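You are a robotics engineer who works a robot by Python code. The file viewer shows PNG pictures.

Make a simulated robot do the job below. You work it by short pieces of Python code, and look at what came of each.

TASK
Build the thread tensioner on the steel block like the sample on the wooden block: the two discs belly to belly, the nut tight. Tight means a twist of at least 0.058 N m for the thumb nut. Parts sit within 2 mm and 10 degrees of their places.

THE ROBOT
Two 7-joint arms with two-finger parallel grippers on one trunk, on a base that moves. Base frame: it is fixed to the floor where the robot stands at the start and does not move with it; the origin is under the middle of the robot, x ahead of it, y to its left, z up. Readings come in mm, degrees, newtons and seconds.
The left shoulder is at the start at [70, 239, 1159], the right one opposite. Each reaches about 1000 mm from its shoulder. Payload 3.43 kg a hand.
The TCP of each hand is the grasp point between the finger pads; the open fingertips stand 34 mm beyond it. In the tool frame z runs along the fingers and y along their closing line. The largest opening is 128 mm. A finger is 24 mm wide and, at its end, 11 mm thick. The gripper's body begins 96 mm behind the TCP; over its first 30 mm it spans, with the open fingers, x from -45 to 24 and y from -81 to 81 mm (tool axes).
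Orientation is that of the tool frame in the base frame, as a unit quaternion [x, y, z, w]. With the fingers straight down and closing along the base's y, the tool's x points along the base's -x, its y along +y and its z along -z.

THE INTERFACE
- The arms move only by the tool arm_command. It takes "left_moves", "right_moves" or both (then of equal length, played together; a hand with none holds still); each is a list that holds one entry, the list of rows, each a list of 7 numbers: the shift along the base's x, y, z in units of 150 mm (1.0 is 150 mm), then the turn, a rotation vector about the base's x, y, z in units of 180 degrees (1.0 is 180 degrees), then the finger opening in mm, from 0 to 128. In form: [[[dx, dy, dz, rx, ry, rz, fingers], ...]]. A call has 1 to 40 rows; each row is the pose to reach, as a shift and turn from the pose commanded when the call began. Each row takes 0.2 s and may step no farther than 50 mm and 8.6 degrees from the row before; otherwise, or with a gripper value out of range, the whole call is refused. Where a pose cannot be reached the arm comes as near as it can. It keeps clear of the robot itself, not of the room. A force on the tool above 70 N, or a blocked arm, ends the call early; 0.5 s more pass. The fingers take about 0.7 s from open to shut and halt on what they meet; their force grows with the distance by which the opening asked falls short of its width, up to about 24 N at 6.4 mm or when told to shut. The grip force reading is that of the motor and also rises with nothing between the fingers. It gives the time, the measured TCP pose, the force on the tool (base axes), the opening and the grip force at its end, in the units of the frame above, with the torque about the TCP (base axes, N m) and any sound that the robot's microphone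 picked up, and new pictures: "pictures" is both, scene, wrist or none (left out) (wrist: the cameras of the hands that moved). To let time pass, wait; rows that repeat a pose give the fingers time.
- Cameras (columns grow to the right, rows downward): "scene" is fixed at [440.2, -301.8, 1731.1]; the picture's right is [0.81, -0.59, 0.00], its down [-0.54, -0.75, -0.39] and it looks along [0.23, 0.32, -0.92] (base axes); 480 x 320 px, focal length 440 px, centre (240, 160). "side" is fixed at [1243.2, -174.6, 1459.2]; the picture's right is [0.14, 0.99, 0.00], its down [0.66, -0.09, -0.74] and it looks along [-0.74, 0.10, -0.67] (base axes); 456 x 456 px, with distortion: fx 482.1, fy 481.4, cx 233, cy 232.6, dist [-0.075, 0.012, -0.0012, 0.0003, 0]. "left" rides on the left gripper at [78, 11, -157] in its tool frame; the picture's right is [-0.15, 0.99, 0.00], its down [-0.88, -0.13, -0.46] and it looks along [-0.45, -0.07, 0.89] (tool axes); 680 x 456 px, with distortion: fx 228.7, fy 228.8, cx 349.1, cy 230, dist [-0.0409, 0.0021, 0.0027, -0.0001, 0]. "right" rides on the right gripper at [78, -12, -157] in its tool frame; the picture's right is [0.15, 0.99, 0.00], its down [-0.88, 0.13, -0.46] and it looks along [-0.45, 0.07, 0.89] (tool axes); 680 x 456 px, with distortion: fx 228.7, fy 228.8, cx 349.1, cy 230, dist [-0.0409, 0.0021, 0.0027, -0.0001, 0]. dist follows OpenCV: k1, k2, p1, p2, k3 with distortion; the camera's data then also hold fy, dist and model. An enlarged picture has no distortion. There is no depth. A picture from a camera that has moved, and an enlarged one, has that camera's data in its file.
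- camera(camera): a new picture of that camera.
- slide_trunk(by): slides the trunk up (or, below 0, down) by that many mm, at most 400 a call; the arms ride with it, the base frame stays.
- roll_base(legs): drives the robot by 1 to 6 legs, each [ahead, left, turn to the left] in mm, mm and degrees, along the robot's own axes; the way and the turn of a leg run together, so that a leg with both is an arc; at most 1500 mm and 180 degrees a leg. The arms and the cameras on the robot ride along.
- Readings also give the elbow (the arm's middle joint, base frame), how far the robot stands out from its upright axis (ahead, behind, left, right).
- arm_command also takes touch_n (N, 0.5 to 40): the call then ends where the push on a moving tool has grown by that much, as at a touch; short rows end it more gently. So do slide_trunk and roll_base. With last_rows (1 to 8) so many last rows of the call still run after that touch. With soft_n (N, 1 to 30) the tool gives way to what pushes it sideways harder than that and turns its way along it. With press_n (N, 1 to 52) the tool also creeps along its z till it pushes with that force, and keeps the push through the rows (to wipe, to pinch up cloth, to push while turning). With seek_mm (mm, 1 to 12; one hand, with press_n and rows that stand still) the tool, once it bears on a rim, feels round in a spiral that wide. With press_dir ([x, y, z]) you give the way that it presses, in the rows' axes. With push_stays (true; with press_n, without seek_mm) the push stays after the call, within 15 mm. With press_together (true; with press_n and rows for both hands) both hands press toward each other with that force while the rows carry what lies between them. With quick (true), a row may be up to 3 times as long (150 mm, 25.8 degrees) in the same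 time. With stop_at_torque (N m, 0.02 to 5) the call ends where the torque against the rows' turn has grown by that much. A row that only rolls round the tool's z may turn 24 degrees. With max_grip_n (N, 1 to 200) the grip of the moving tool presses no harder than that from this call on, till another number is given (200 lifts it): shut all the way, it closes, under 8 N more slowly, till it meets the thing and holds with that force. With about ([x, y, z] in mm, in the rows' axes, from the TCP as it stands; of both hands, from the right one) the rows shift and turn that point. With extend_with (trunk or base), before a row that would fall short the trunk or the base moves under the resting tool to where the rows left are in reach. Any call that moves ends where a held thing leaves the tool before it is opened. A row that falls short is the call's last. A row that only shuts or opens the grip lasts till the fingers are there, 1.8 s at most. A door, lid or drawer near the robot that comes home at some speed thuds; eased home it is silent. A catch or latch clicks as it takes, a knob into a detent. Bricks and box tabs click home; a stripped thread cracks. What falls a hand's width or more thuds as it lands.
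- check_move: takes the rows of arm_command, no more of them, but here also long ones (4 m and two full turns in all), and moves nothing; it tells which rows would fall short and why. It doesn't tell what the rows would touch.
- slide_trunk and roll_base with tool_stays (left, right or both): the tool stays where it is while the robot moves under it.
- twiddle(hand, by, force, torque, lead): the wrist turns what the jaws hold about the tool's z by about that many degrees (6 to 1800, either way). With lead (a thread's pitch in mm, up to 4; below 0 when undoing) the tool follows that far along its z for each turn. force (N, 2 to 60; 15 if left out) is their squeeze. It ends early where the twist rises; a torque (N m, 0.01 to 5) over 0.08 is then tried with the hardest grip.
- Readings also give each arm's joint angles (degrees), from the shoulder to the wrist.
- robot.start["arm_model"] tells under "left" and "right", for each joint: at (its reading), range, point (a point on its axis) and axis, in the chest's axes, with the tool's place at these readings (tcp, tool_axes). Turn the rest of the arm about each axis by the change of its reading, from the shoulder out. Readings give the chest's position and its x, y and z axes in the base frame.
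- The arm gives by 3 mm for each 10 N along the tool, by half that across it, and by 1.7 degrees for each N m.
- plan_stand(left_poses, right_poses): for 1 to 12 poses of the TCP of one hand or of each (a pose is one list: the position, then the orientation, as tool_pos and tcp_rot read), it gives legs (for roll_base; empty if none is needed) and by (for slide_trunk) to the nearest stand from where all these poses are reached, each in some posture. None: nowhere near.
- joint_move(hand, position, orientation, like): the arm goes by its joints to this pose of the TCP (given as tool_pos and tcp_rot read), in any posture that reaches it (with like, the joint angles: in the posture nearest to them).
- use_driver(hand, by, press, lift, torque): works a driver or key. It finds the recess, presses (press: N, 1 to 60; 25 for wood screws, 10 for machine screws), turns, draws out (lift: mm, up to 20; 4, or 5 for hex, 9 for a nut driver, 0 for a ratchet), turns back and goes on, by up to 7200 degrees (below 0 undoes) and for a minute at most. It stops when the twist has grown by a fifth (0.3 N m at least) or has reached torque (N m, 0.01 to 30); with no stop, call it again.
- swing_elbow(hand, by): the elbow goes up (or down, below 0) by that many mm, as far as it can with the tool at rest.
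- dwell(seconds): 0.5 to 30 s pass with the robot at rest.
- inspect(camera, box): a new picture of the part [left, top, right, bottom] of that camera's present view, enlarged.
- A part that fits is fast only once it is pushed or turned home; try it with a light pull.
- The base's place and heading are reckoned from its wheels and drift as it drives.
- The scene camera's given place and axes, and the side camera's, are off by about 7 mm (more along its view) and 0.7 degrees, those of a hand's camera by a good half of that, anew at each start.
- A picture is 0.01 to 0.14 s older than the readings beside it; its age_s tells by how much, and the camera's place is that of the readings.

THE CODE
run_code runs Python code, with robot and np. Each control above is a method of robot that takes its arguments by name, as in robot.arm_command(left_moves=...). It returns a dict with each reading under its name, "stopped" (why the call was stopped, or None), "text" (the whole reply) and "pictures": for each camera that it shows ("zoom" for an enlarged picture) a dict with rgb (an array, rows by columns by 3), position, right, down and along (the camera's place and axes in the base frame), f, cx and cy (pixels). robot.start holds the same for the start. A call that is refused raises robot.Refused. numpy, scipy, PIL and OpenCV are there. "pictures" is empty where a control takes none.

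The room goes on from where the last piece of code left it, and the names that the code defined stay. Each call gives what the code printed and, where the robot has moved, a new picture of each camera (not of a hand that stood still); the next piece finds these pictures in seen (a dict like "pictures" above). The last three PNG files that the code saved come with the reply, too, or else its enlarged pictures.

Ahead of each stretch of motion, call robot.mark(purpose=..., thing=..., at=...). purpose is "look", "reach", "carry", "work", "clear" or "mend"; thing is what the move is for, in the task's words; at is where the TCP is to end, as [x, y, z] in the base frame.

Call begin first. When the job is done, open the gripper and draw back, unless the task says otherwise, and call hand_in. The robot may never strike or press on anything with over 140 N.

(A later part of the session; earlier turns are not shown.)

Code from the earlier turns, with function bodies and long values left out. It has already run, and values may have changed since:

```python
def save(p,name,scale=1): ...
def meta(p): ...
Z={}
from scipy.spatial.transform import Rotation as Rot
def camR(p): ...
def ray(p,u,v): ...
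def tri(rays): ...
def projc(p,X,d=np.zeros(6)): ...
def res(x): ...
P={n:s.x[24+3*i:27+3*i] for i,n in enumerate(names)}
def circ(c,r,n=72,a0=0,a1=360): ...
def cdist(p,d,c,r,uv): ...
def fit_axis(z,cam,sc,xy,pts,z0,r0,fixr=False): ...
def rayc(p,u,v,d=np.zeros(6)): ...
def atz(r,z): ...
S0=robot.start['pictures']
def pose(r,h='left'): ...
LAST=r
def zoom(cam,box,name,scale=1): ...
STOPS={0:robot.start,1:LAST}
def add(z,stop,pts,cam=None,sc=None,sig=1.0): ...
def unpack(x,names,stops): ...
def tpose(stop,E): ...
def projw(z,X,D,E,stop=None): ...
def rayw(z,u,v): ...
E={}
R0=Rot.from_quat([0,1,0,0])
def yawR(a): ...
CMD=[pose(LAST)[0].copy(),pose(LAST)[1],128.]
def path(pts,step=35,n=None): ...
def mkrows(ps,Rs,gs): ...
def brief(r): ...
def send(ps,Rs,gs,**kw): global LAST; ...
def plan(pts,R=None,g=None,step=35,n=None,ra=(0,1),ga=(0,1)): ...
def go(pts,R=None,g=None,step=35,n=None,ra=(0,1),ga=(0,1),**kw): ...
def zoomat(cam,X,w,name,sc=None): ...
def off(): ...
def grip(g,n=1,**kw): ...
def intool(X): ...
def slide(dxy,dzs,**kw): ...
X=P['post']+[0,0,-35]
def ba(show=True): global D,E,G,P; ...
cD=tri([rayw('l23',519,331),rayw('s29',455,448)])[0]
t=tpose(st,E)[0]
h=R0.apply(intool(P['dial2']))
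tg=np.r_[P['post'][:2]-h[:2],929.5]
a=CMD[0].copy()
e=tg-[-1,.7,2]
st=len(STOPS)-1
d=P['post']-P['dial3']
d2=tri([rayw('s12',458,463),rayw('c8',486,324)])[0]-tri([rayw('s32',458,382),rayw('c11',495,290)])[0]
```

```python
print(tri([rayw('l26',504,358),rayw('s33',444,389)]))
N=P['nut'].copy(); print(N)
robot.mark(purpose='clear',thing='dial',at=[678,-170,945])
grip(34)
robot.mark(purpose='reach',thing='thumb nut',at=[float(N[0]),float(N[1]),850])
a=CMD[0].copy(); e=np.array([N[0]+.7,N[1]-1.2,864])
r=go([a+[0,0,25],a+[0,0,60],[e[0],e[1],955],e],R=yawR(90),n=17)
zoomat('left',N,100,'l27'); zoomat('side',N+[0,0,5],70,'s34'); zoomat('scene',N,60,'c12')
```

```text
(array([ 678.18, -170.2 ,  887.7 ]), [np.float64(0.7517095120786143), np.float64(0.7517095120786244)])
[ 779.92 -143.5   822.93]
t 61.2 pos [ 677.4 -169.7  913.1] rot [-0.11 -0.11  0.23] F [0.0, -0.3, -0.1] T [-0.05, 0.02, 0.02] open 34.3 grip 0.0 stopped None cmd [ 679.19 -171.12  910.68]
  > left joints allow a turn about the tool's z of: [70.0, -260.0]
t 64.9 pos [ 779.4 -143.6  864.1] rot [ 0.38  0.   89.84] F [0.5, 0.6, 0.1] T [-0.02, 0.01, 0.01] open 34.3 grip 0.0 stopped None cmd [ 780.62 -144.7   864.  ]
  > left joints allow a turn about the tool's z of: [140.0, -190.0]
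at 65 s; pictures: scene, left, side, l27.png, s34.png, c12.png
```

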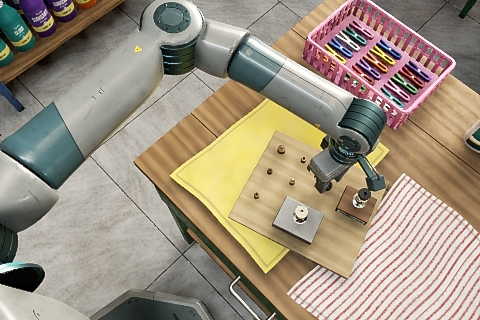

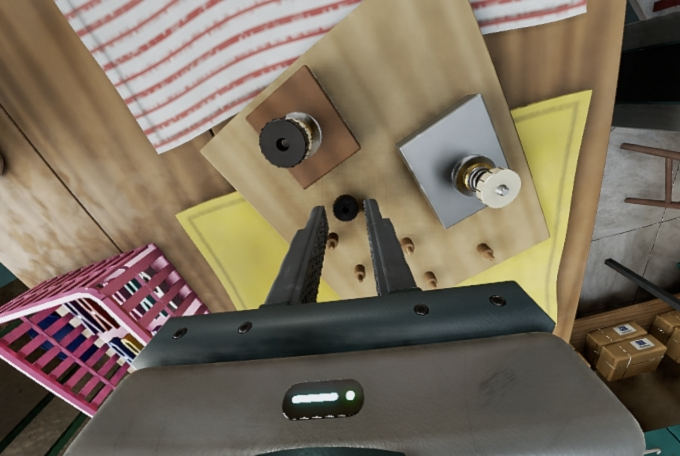

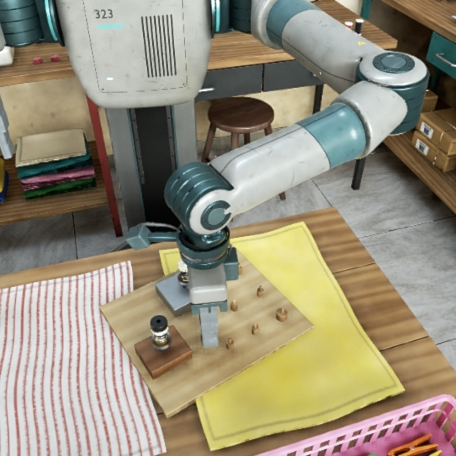

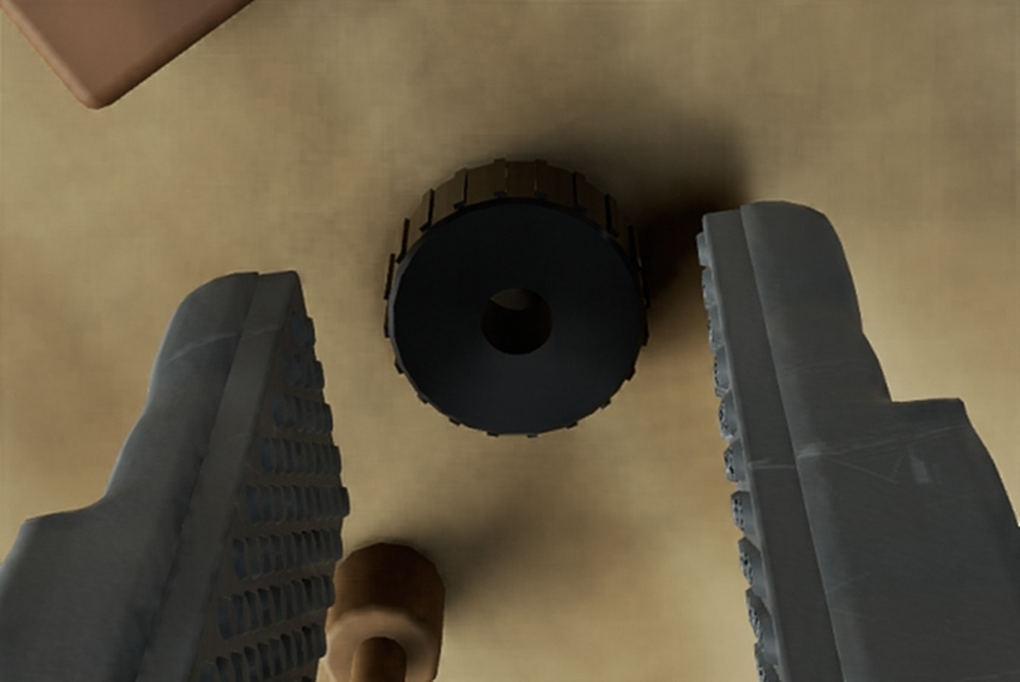

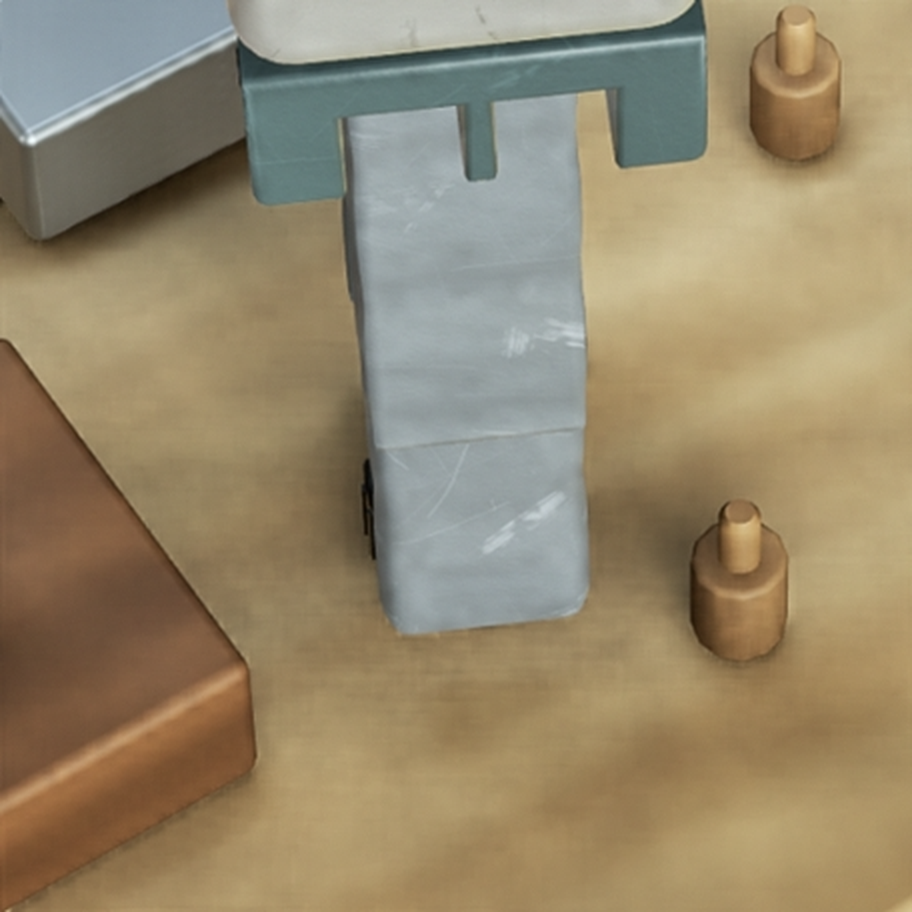

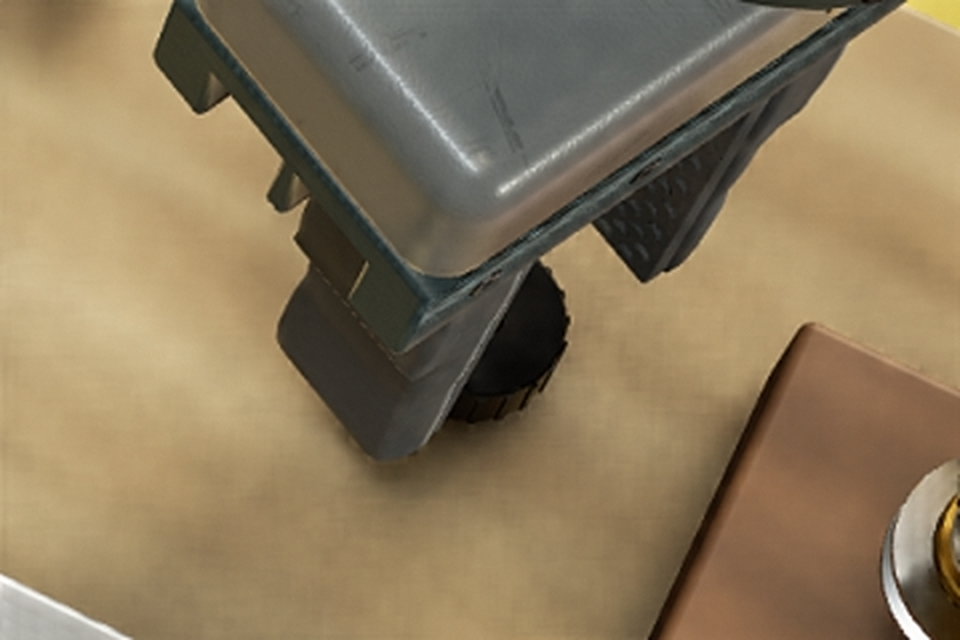

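```python
st=len(STOPS)-1
add('l27',st,{'nut':(517,321),(1,-1):(297,270),(1,1):(702,214)},sig=1.5); add('c12',st,{(1,-1):(645,283)},sig=1.2); ba(False)
t=tpose(st,E)[0]; print(P['nut'],t,intool(P['nut']))
zoomat('left',P['post']+[0,0,-20],130,'l28'); zoomat('left',P['snut']+[0,0,-15],130,'l29');zoomat('scene',P['post'],50,'c13')
```

```text
cost 305.0 n 216 E last [-1.09 -0.09  0.13 -0.01  0.02  0.01]
out f7 (1, 1) [-1.63 -3.03]
out l4 (1, -1) [-3.57 -1.23]
out l4 (1, 1) [-3.01 -1.44]
out l10 (1, -1) [2.53 4.43]
out l10 (1, 1) [2.49 4.3 ]
out l13 (1, -1) [3.68 0.49]
out l17 (1, -1) [0.65 3.95]
out l17 (1, 1) [1.05 3.64]
out l21 (1, -1) [-3.47 -1.96]
out l23 (1, -1) [ 4.39 -0.06]
out l23 (1, 1) [ 3.92 -0.35]
out l27 (1, -1) [ 4.98 -4.79]
out l27 (1, 1) [ 5.7  -5.01]
[ 780.32 -143.39  823.2 ] [ 778.31 -143.69  864.23] [-0.13 -2.19 41.02]
at 65 s; pictures: l28.png, l29.png, c13.png
```

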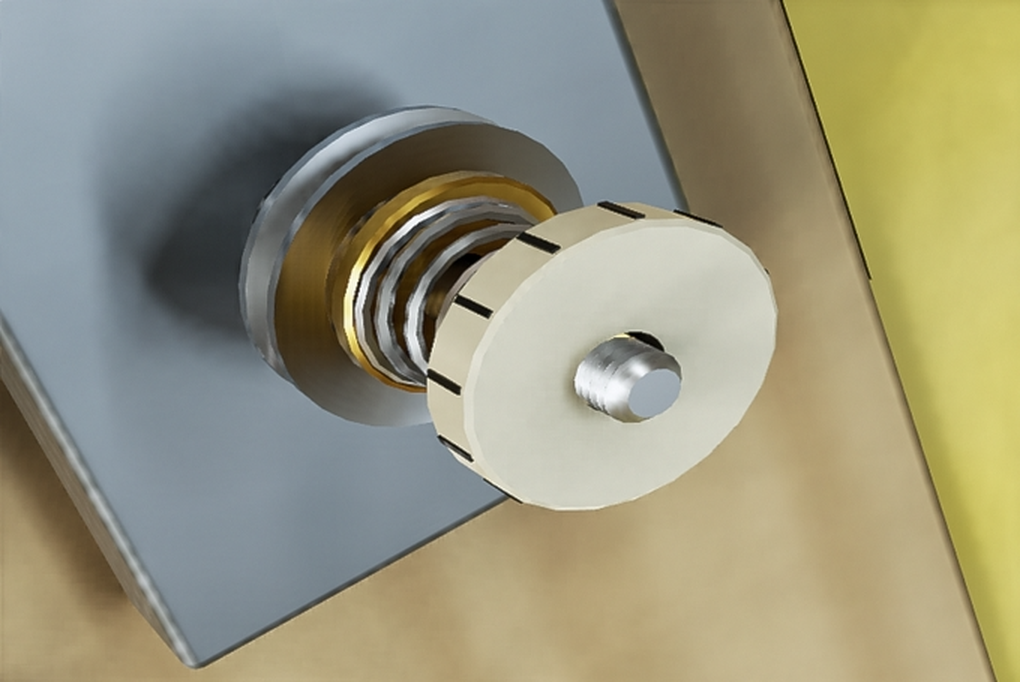

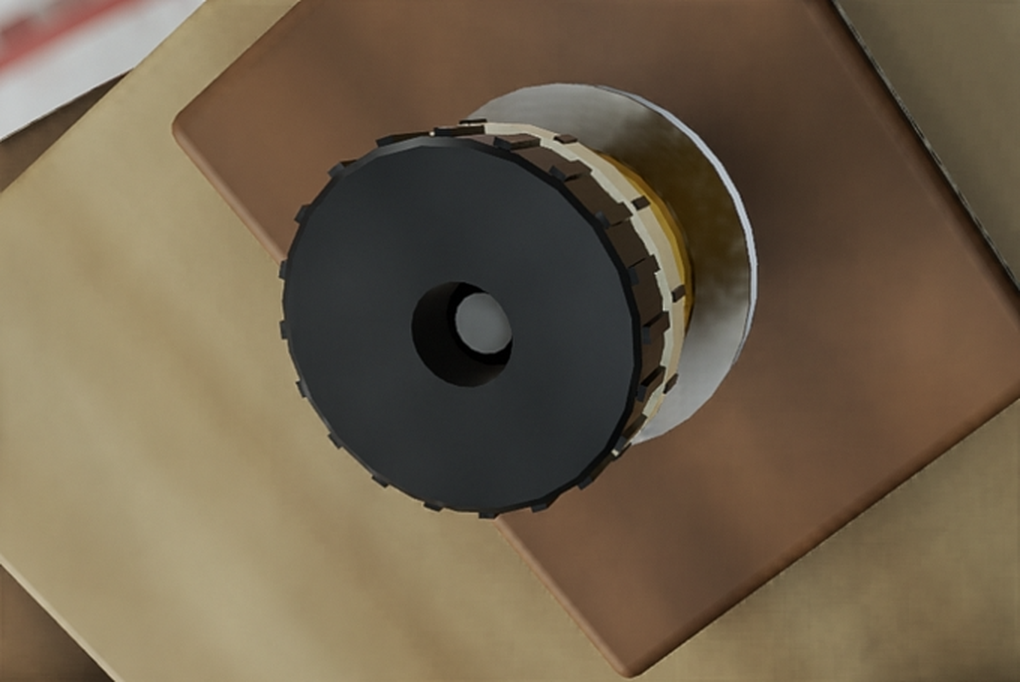

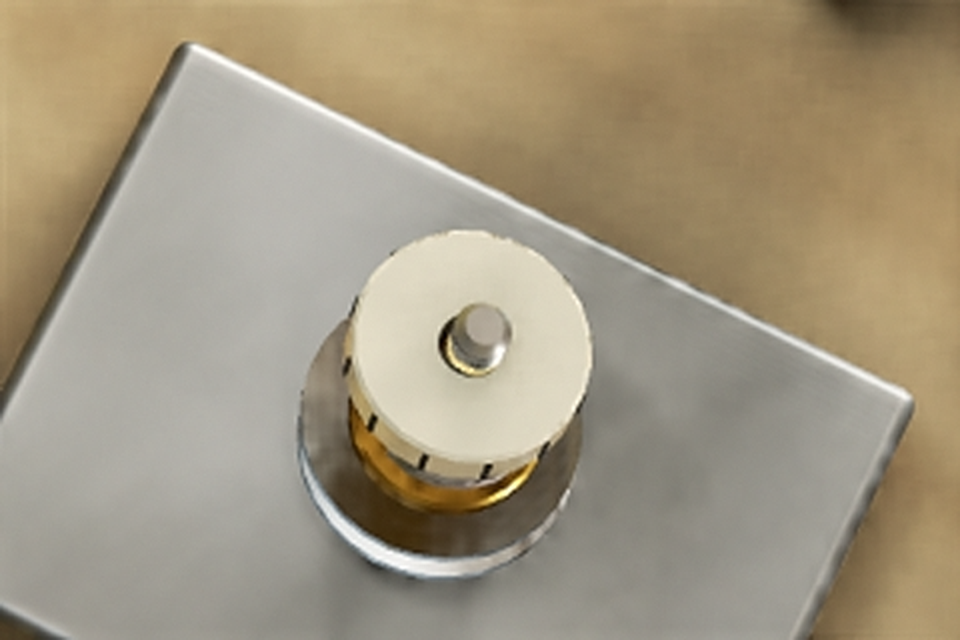

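```python
for z,p in Z.items():
    if p.get('cam')=='left' and 'stop' in p:
        t_,R_=pose(STOPS[p['stop']]); print(z,p['stop'],R_.inv().apply(p['position']-t_),np.degrees((Rot.from_matrix(R_.inv().as_matrix()@camR(p))).as_rotvec()))
t0_,Q0_=pose(robot.start); oc=Q0_.inv().apply(S0['left']['position']-t0_); Rc=Q0_.inv().as_matrix()@camR(S0['left'])
def rigid(p):
    t_,R_=pose(STOPS[p['stop']]); M=R_.as_matrix()@Rc
    p.setdefault('orig',(p['position'],p['right'],p['down'],p['along']))
    p['position']=t_+R_.apply(oc); p['right'],p['down'],p['along']=M.T
for z,p in Z.items():
    if p.get('cam')=='left' and 'stop' in p: rigid(p)
_za=zoomat
def zoomat(cam,X,w,name,sc=None):
    p=_za(cam,X,w,name,sc)
    if cam=='left': rigid(p)
    return p
add('l28',st,{'post':(655,393)},sig=1.5); add('l29',st,{'snut':(462,333)},sig=1.5)
ba(); t=tpose(st,E)[0]; print(P['nut'],t,intool(P['nut']))
print('dial',tri([rayw('l28',620,370),rayw('c13',472,345)]))
print('sample post tip',tri([rayw('l29',483,323),(P['snut'],np.array([0,0,1.]))]))
```

```text
l1 0 [  78.82   12.3  -159.64] [-20.06 -23.14  96.4 ]
l2 1 [  77.24   12.46 -158.82] [-20.06 -23.3   96.3 ]
l3 1 [  77.24   12.46 -158.82] [-20.06 -23.3   96.3 ]
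f6 1 [  77.24   12.46 -158.82] [-20.06 -23.3   96.3 ]
f7 1 [  77.24   12.46 -158.82] [-20.06 -23.3   96.3 ]
l4 2 [  77.05   12.89 -158.2 ] [-20.22 -23.22  96.33]
l5 2 [  77.05   12.89 -158.2 ] [-20.22 -23.22  96.33]
l6 4 [  78.39   12.49 -158.59] [-20.03 -23.26  96.36]
l7 5 [  77.26   12.39 -156.35] [-20.09 -23.19  96.29]
l8 5 [  77.26   12.39 -156.35] [-20.09 -23.19  96.29]
l9 6 [  77.18   12.19 -156.89] [-20.08 -23.19  96.39]
l10 7 [  78.87   11.29 -157.09] [-20.17 -23.26  96.32]
l11 9 [  77.78   11.71 -157.67] [-20.05 -23.33  96.38]
l12 11 [  76.57   12.08 -158.17] [-20.23 -23.19  96.3 ]
l13 12 [  78.18   11.21 -158.77] [-20.07 -23.32  96.26]
l14 13 [  77.96   11.8  -157.52] [-20.11 -23.3   96.36]
l15 15 [  77.25   11.75 -159.65] [-20.12 -23.12  96.45]
l16 17 [  77.47   12.47 -158.27] [-20.13 -23.1   96.38]
l17 18 [  79.67   11.36 -159.16] [-20.29 -23.1   96.45]
l18 19 [  75.85   11.18 -157.22] [-20.07 -23.19  96.37]
l19 21 [  77.87   12.47 -157.37] [-20.19 -23.1   96.36]
l20 23 [  76.89   13.02 -159.1 ] [-20.   -23.13  96.37]
l21 24 [  76.13   13.44 -158.2 ] [-19.94 -23.31  96.4 ]
l22 25 [  78.03   14.44 -157.1 ] [-20.02 -23.29  96.41]
l23 27 [  77.27   10.61 -157.75] [-20.02 -23.23  96.45]
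l24 29 [  77.51   12.27 -158.97] [-20.14 -23.13  96.29]
l25 30 [  77.61   12.57 -158.07] [-20.05 -23.33  96.22]
l26 31 [  75.31   11.17 -158.98] [-19.94 -23.26  96.29]
l27 33 [  76.05   10.16 -158.88] [-20.04 -23.35  96.38]
l28 33 [  76.05   10.16 -158.88] [-20.04 -23.35  96.38]
l29 33 [  76.05   10.16 -158.88] [-20.04 -23.35  96.38]
cost 77.1 n 218 E last [ 0.43  1.    0.51 -0.    0.   -0.08]
{'side': array([ 2.99, -2.  ,  3.8 , -0.17,  0.29, -0.02]), 'scene': array([-5.48,  2.68,  0.12,  0.24, -0.16, -0.28]), 'left': array([ 1.64, -3.24,  0.51, -0.08,  0.13, -0.11]), 'right': array([ 0.33, -4.27,  2.93, -0.13,  0.17, -0.24])} [11.63  0.86 34.  ]
{0: array([-5.07,  3.41,  0.73, -0.08, -0.01,  0.22]), 1: array([ 0.5 ,  0.23, -0.15,  0.01,  0.02,  0.03]), 2: array([ 0.38,  0.1 ,  0.02, -0.  , -0.01,  0.06]), 4: array([ 0.08, -0.33,  0.17, -0.  , -0.  ,  0.  ]), 5: array([ 0.56,  0.51, -0.14,  0.  , -0.01, -0.  ]), 6: array([ 0.05, -0.15, -0.47, -0.  , -0.  ,  0.  ]), 7: array([-1.15, -0.43, -0.41,  0.01, -0.01,  0.  ]), 9: array([-0.29, -0.69, -0.23, -0.01,  0.01, -0.  ]), 11: array([ 0.16,  0.41, -0.17,  0.01, -0.  ,  0.  ]), 12: array([-0.51, -0.55,  0.21, -0.01,  0.01, -0.  ]), 13: array([-0.68, -0.07, -0.05, -0.  ,  0.  , -0.  ]), 15: array([-0.36,  0.11,  0.35,  0.  ,  0.  , -0.  ]), 17: array([ 0.15, -0.12, -0.08, -0.  , -0.  , -0.  ]), 18: array([-0.53, -0.3 ,  0.25,  0.01,  0.01, -0.01]), 21: array([ 0.26,  0.24,  0.43,  0.  , -0.01,  0.  ]), 24: array([ 0.88,  0.25,  0.1 ,  0.01, -0.03, -0.  ]), 27: array([-0.2 , -1.26, -0.35, -0.02,  0.01, -0.  ]), 29: array([ 0.38,  0.8 , -0.22,  0.01, -0.  ,  0.  ]), 30: array([ 0.  ,  0.16, -0.45,  0.01, -0.01,  0.  ]), 33: array([ 0.43,  1.  ,  0.51, -0.  ,  0.  , -0.08])}
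bc1 [562.94 -73.95 810.94]
dial2 [751.5  -18.46 832.71]
dial3 [ 678.38 -168.71  903.47]
k1 [ 628.33 -145.79  833.46]
k2 [ 689.01 -114.81  833.68]
k3 [ 728.81 -193.56  833.75]
k4 [ 667.41 -224.26  834.43]
nut [ 779.8  -143.52  823.21]
p1 [640.04 -73.52 834.6 ]
p2 [722.62 -93.53 835.11]
p3 [ 798.46 -111.1   834.75]
pA [697.97 -44.33 834.65]
pB [776.15 -66.46 834.68]
pD [751.6  -17.54 834.64]
post [ 678.3  -169.4   893.32]
snut [ 800.46 -215.39  899.62]
spr [602.84 -77.92 829.18]
spr3 [ 677.12 -170.32  913.14]
wash [ 863.01 -200.05  819.78]
wash2 [ 862.6  -200.28  820.24]
wash3 [ 678.33 -169.72  903.79]
[ 779.8  -143.52  823.21] [ 779.83 -142.6   864.61] [ 1.09 -0.15 41.4 ]
dial (array([ 677.46, -169.45,  887.34]), [np.float64(0.00572735878504422), np.float64(0.005727358785092602)])
sample post tip (array([ 800.45, -215.38,  893.98]), [np.float64(0.012292351846176658), np.float64(0.012292351846141443)])
at 65 s; pictures: none, as the robot has not moved
```

```python
r=go([CMD[0]+[0,-.9,-14.4]],n=3)
r=grip(0,max_grip_n=15)
zoomat('left',P['nut'],70,'l30'); zoomat('scene',P['nut'],60,'c14')
```

```text
t 65.8 pos [ 779.  -144.2  851.2] rot [ 0.38  0.   89.84] F [0.7, -1.5, -0.2] T [-0.03, 0.0, 0.0] open 34.3 grip 0.0 stopped None cmd [ 780.62 -145.6   849.6 ]
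  > left joints allow a turn about the tool's z of: [140.0, -190.0]
t 66.5 pos [ 778.5 -144.6  851.8] rot [ 0.25 -0.25 89.84] F [-0.3, -0.1, -0.8] T [0.01, -0.01, 0.0] open 23.3 grip 11.2 stopped None cmd [ 780.62 -145.6   849.6 ]
  > left joints allow a turn about the tool's z of: [140.0, -190.0]
at 67 s; pictures: scene, left, side, l30.png, c14.png
```

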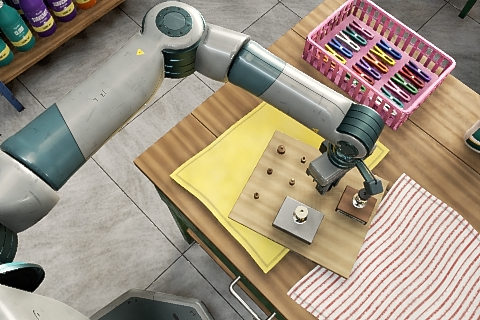

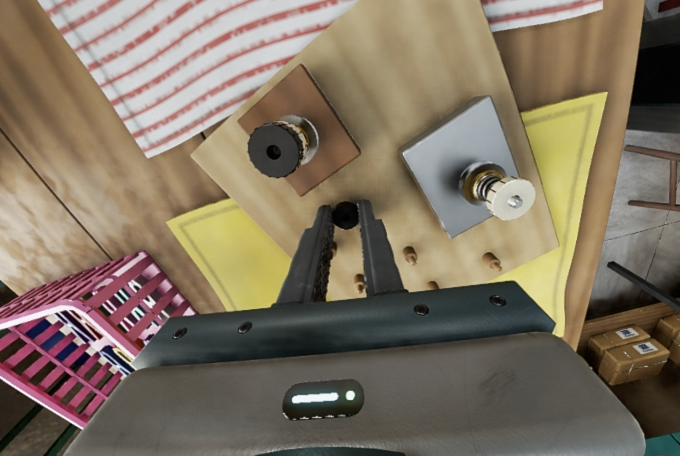

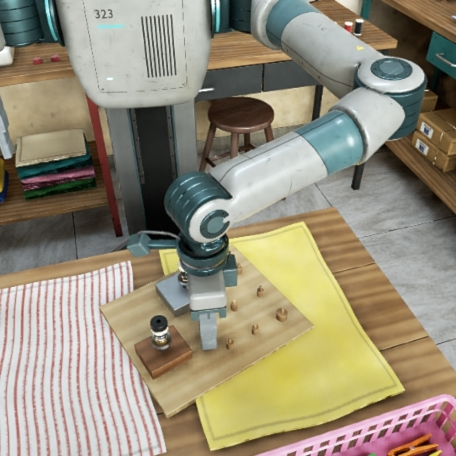

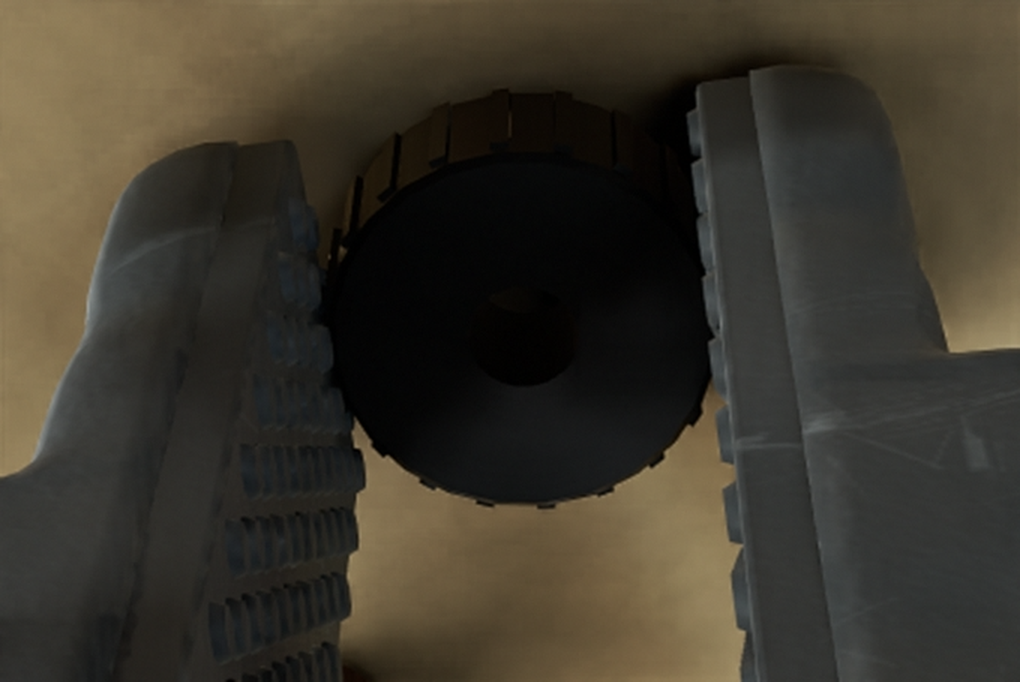

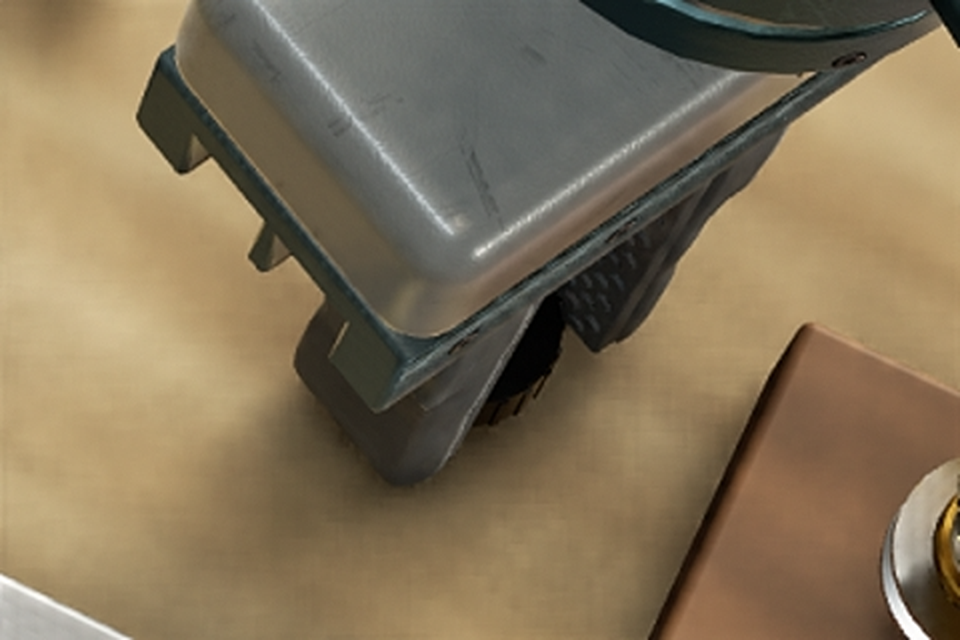

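```python
print(intool(atz(rayw('l30',524,336),823.2)))
tg=np.r_[P['post'][:2],934.5]
robot.mark(purpose='carry',thing='thumb nut',at=[float(tg[0]),float(tg[1]),931])
a=CMD[0].copy(); e=tg-[-.8,1.2,1.7]
pl=plan([a+[0,0,40],a+[0,0,120],[e[0],e[1],980],e],R=yawR(180),n=17)
ck=robot.check_move(left_moves=[mkrows(*pl)])['text']; print(ck)
if 'every row' in ck:
    r=send(*pl)
    zoomat('left',P['post']+[3,0,0],120,'l31'); zoomat('side',P['post'],50,'s35');zoomat('scene',P['post'],50,'c15')
```

```text
[-1.1  -0.02 28.61]
every row is in reach
t 70.5 pos [ 677.1 -170.8  934.4] rot [ -0.18  -0.18 179.77] F [0.0, 0.0, -0.5] T [0.02, 0.0, -0.03] open 23.3 grip 13.8 stopped None cmd [ 679.1 -170.6  932.8]
  > left joints allow a turn about the tool's z of: [250.0, -90.0]
at 70 s; pictures: scene, left, side, l31.png, s35.png, c15.png
```

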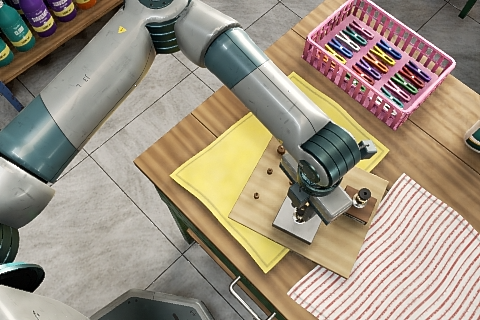

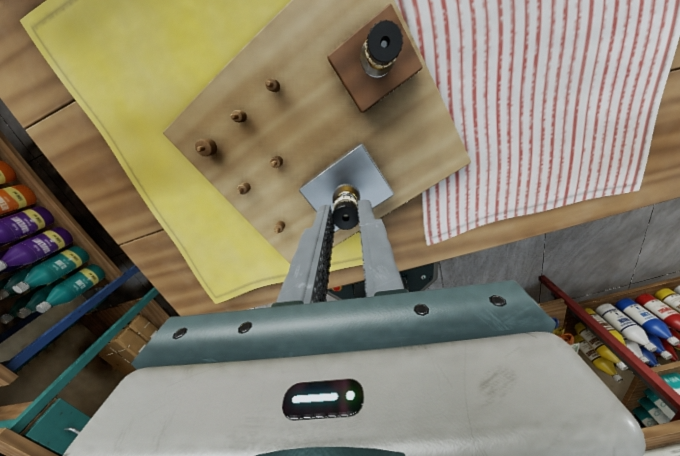

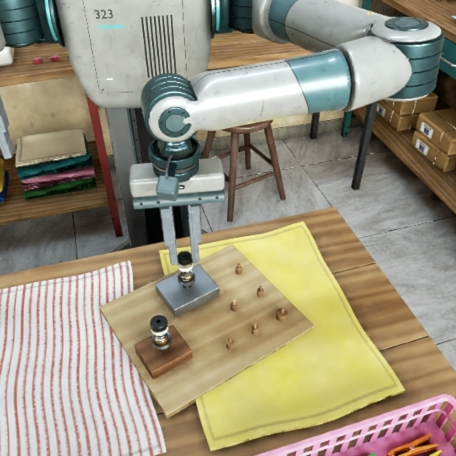

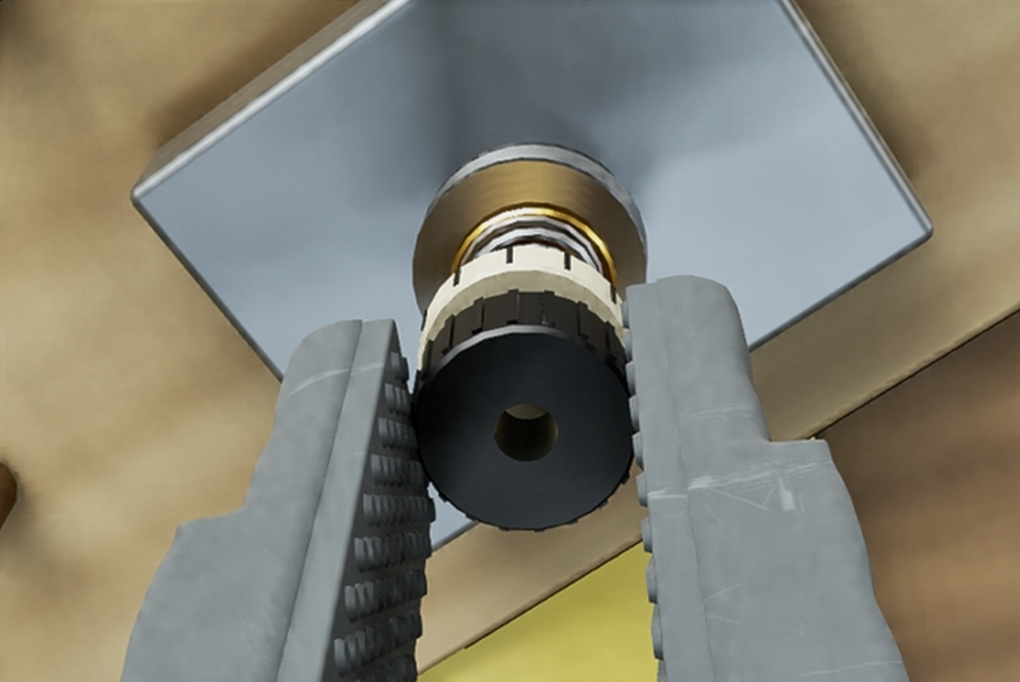

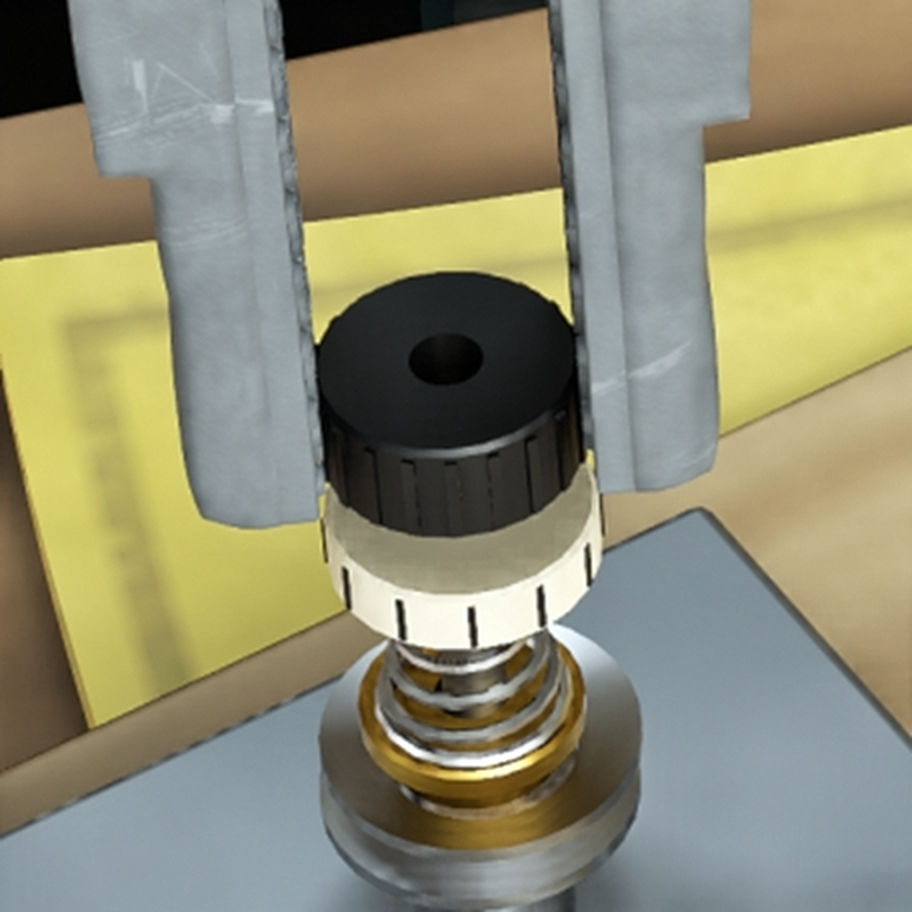

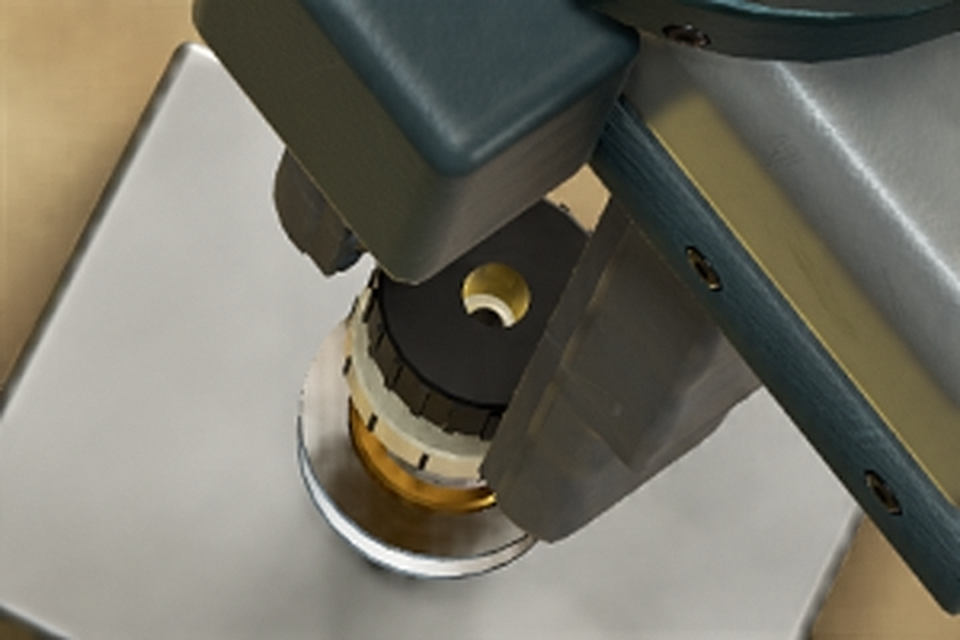

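```python
st=len(STOPS)-1
P['nut3']=np.array([677,-170,906.])
add('l31',st,{(1,-1):(394,319),(1,1):(625,286),'nut3':(526,432),'k2':(130,196),'k4':(934,233)},sig=1.4); add('s35',st,{(1,1):(320,522),(1,-1):(598,492),'nut3':(446,359)},sig=1.5); add('c15',st,{'nut3':(496,295),(-1,-1):(329,276)},sig=1.5); ba(False)
d=P['post']-P['nut3']; print(P['nut3'],intool(P['nut3']),d)
d2=tri([rayw('s12',458,463),rayw('c8',486,324)])[0]-tri([rayw('s35',446,359),rayw('c15',496,295)])[0]; print(d2)
print('nut bottom',fit_axis('s35','side',2,P['nut3'],[(455,537)],895,12,True))
```

```text
cost 83.3 n 228 E last [ 0.84  0.97 -0.64  0.03 -0.    0.  ]
[ 677.29 -169.68  905.67] [-0.71 -0.08 28.08] [  0.93   0.2  -12.3 ]
[  0.89   0.19 -12.41]
nut bottom (array([895.07,  12.  ]), np.float64(4.523827884695414e-06))
at 70 s; pictures: none, as the robot has not moved
```

```python
r=slide([.65,.15],[.4,1.2,2,2.7,3.4,4,4.6],touch_n=3)
zoomat('left',P['post']+[3,0,0],120,'l32'); zoomat('side',P['post'],50,'s36');zoomat('scene',P['post'],50,'c16')
```

```text
t 72.0 pos [ 678.4 -169.4  930.1] rot [ -0.18  -0.18 179.77] F [0.7, -1.4, 0.6] T [-0.04, 0.02, 0.01] open 23.3 grip 14.0 stopped None cmd [ 679.75 -170.45  928.2 ]
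  > left joints allow a turn about the tool's z of: [250.0, -90.0]
at 72 s; pictures: scene, left, side, l32.png, s36.png, c16.png
```

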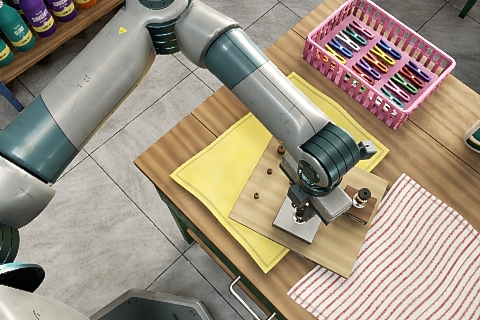

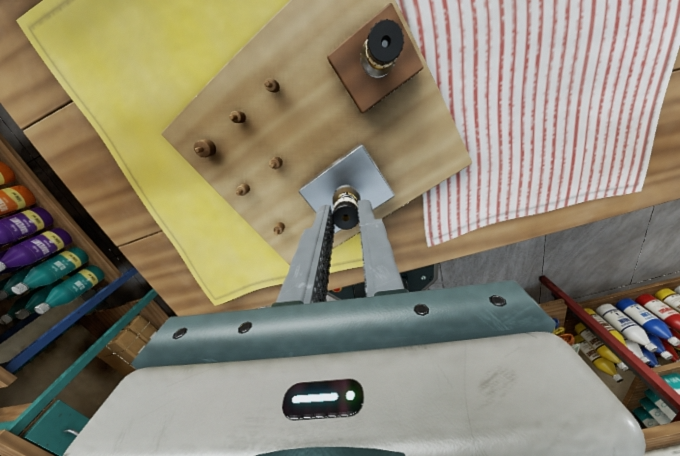

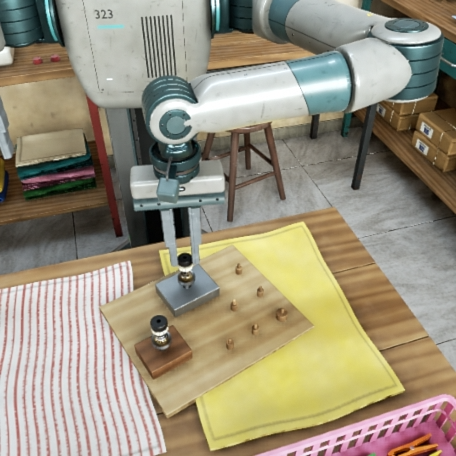

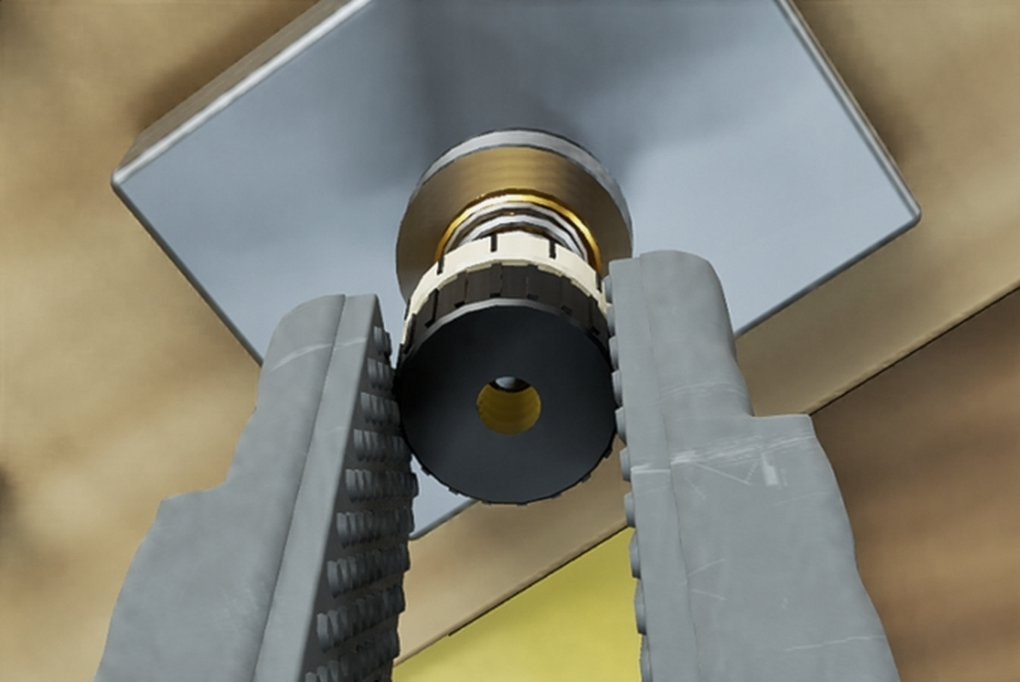

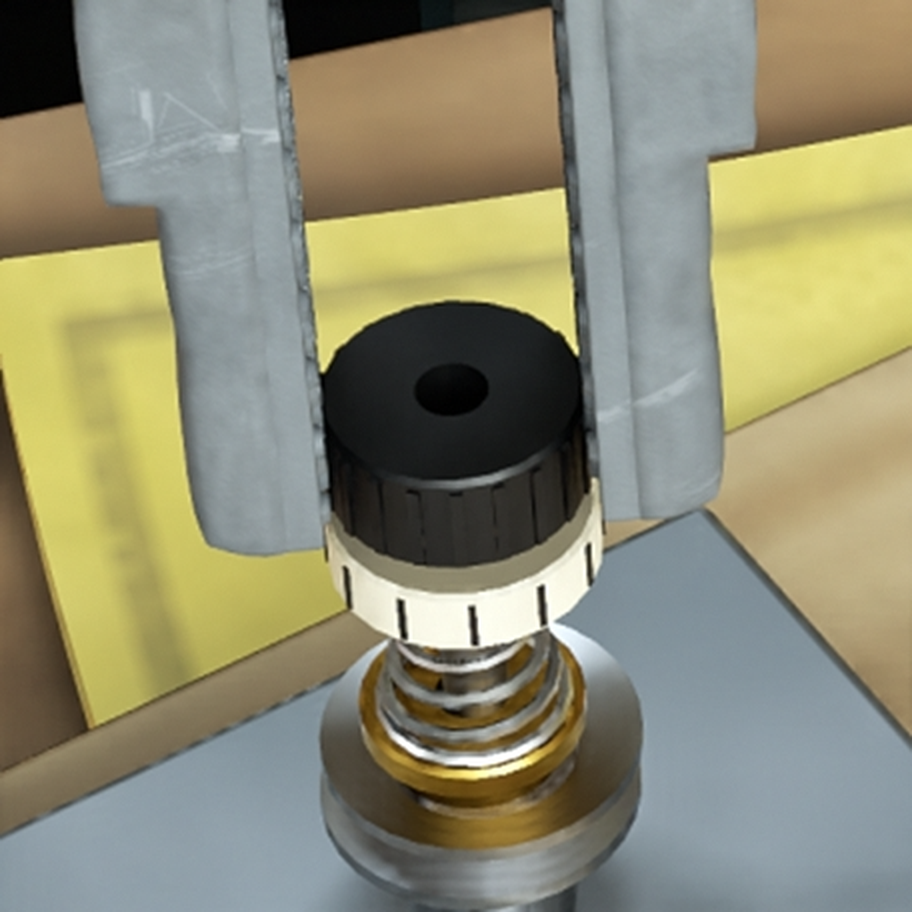

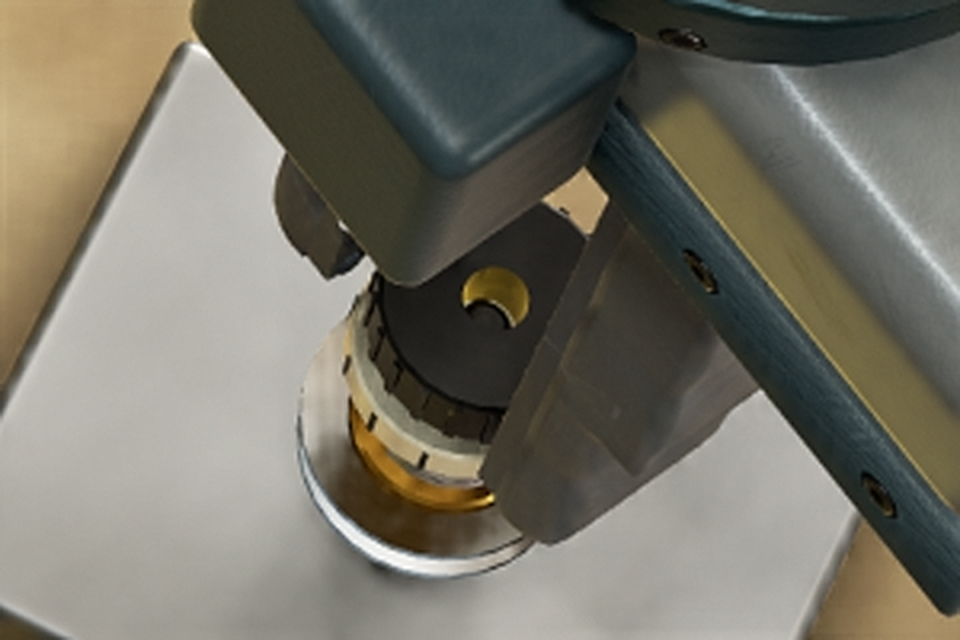

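```python
c=tri([rayw('s36',451,389),rayw('c16',496,298)]); print(c,P['post']-c[0])
print(LAST['text'])
```

```text
(array([ 678.08, -169.42,  902.54]), [np.float64(0.020567520959992053), np.float64(0.020567520959934246)]) [ 0.14 -0.06 -9.17]
time: 72.0
left_tool_pos: [678.4, -169.4, 930.1]
left_tcp_rot: [1.0, -0.002, 0.001, -0.001]
left_ft_force: [0.7, -1.4, 0.6]
left_wrist_torque: [-0.04, 0.02, 0.01]
left_opening: 23.3
left_grip_force: 14.0
left_joint angles: [95.0, 24.3, -94.9, 109.0, -87.0, 85.8, 84.2]
left_elbow: [607.1, 161.0, 1193.5]
right_tool_pos: [583.2, -491.6, 1098.3]
right_tcp_rot: [0.001, 1.0, 0.001, -0.001]
right_ft_force: [0.7, -0.4, 0.2]
right_wrist_torque: [0.0, -0.01, -0.02]
right_opening: 128.2
right_grip_force: 0.2
right_joint angles: [91.6, 51.2, -59.2, 125.8, -69.2, 114.8, -100.6]
right_elbow: [494.0, -782.5, 1184.8]
left joints allow a turn about the tool's z of: [250.0, -90.0]
trunk travel left (down, up): [-639.0, 301.0]
robot x, y, heading: [131.8, -223.6, -0.0]
stands out: [644.0, 299.0, 451.0, 638.0]
chest position: [139.4, -224.3, 1159.8]
chest axes: [[1.0, -0.0026, -0.0043], [0.0026, 1.0, 0.0011], [0.0043, -0.0011, 1.0]]
at 72 s; pictures: none, as the robot has not moved
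```

```python
robot.mark(purpose='work',thing='thumb nut',at=[678.3,-169.4,926])
angs=[8,24,44,64,84,104,124,144,162,174,180]
rows=[[0,0,0,0,0,-a/180,0] for a in angs]
try:
    r=robot.arm_command(left_moves=[rows],press_n=3,about=[-.6,0,0],stop_at_torque=0.12)
except robot.Refused as ex:
    print('refused',ex); r=None
if r:
    LAST=r; STOPS[len(STOPS)]=r; CMD[1]=yawR(0); brief(r)
    zoomat('left',P['post']+[-3,0,0],120,'l33'); zoomat('side',P['post'],50,'s37');zoomat('scene',P['post'],50,'c17')
```

```text
t 75.0 pos [ 676.6 -169.1  930.6] rot [-0.34 -0.23  0.  ] F [2.0, -1.7, 2.9] T [0.01, -0.07, 0.01] open 23.3 grip 14.4 stopped None cmd [ 679.75 -170.45  928.2 ]
  > left joints allow a turn about the tool's z of: [70.0, -270.0]
at 75 s; pictures: scene, left, side, l33.png, s37.png, c17.png
```

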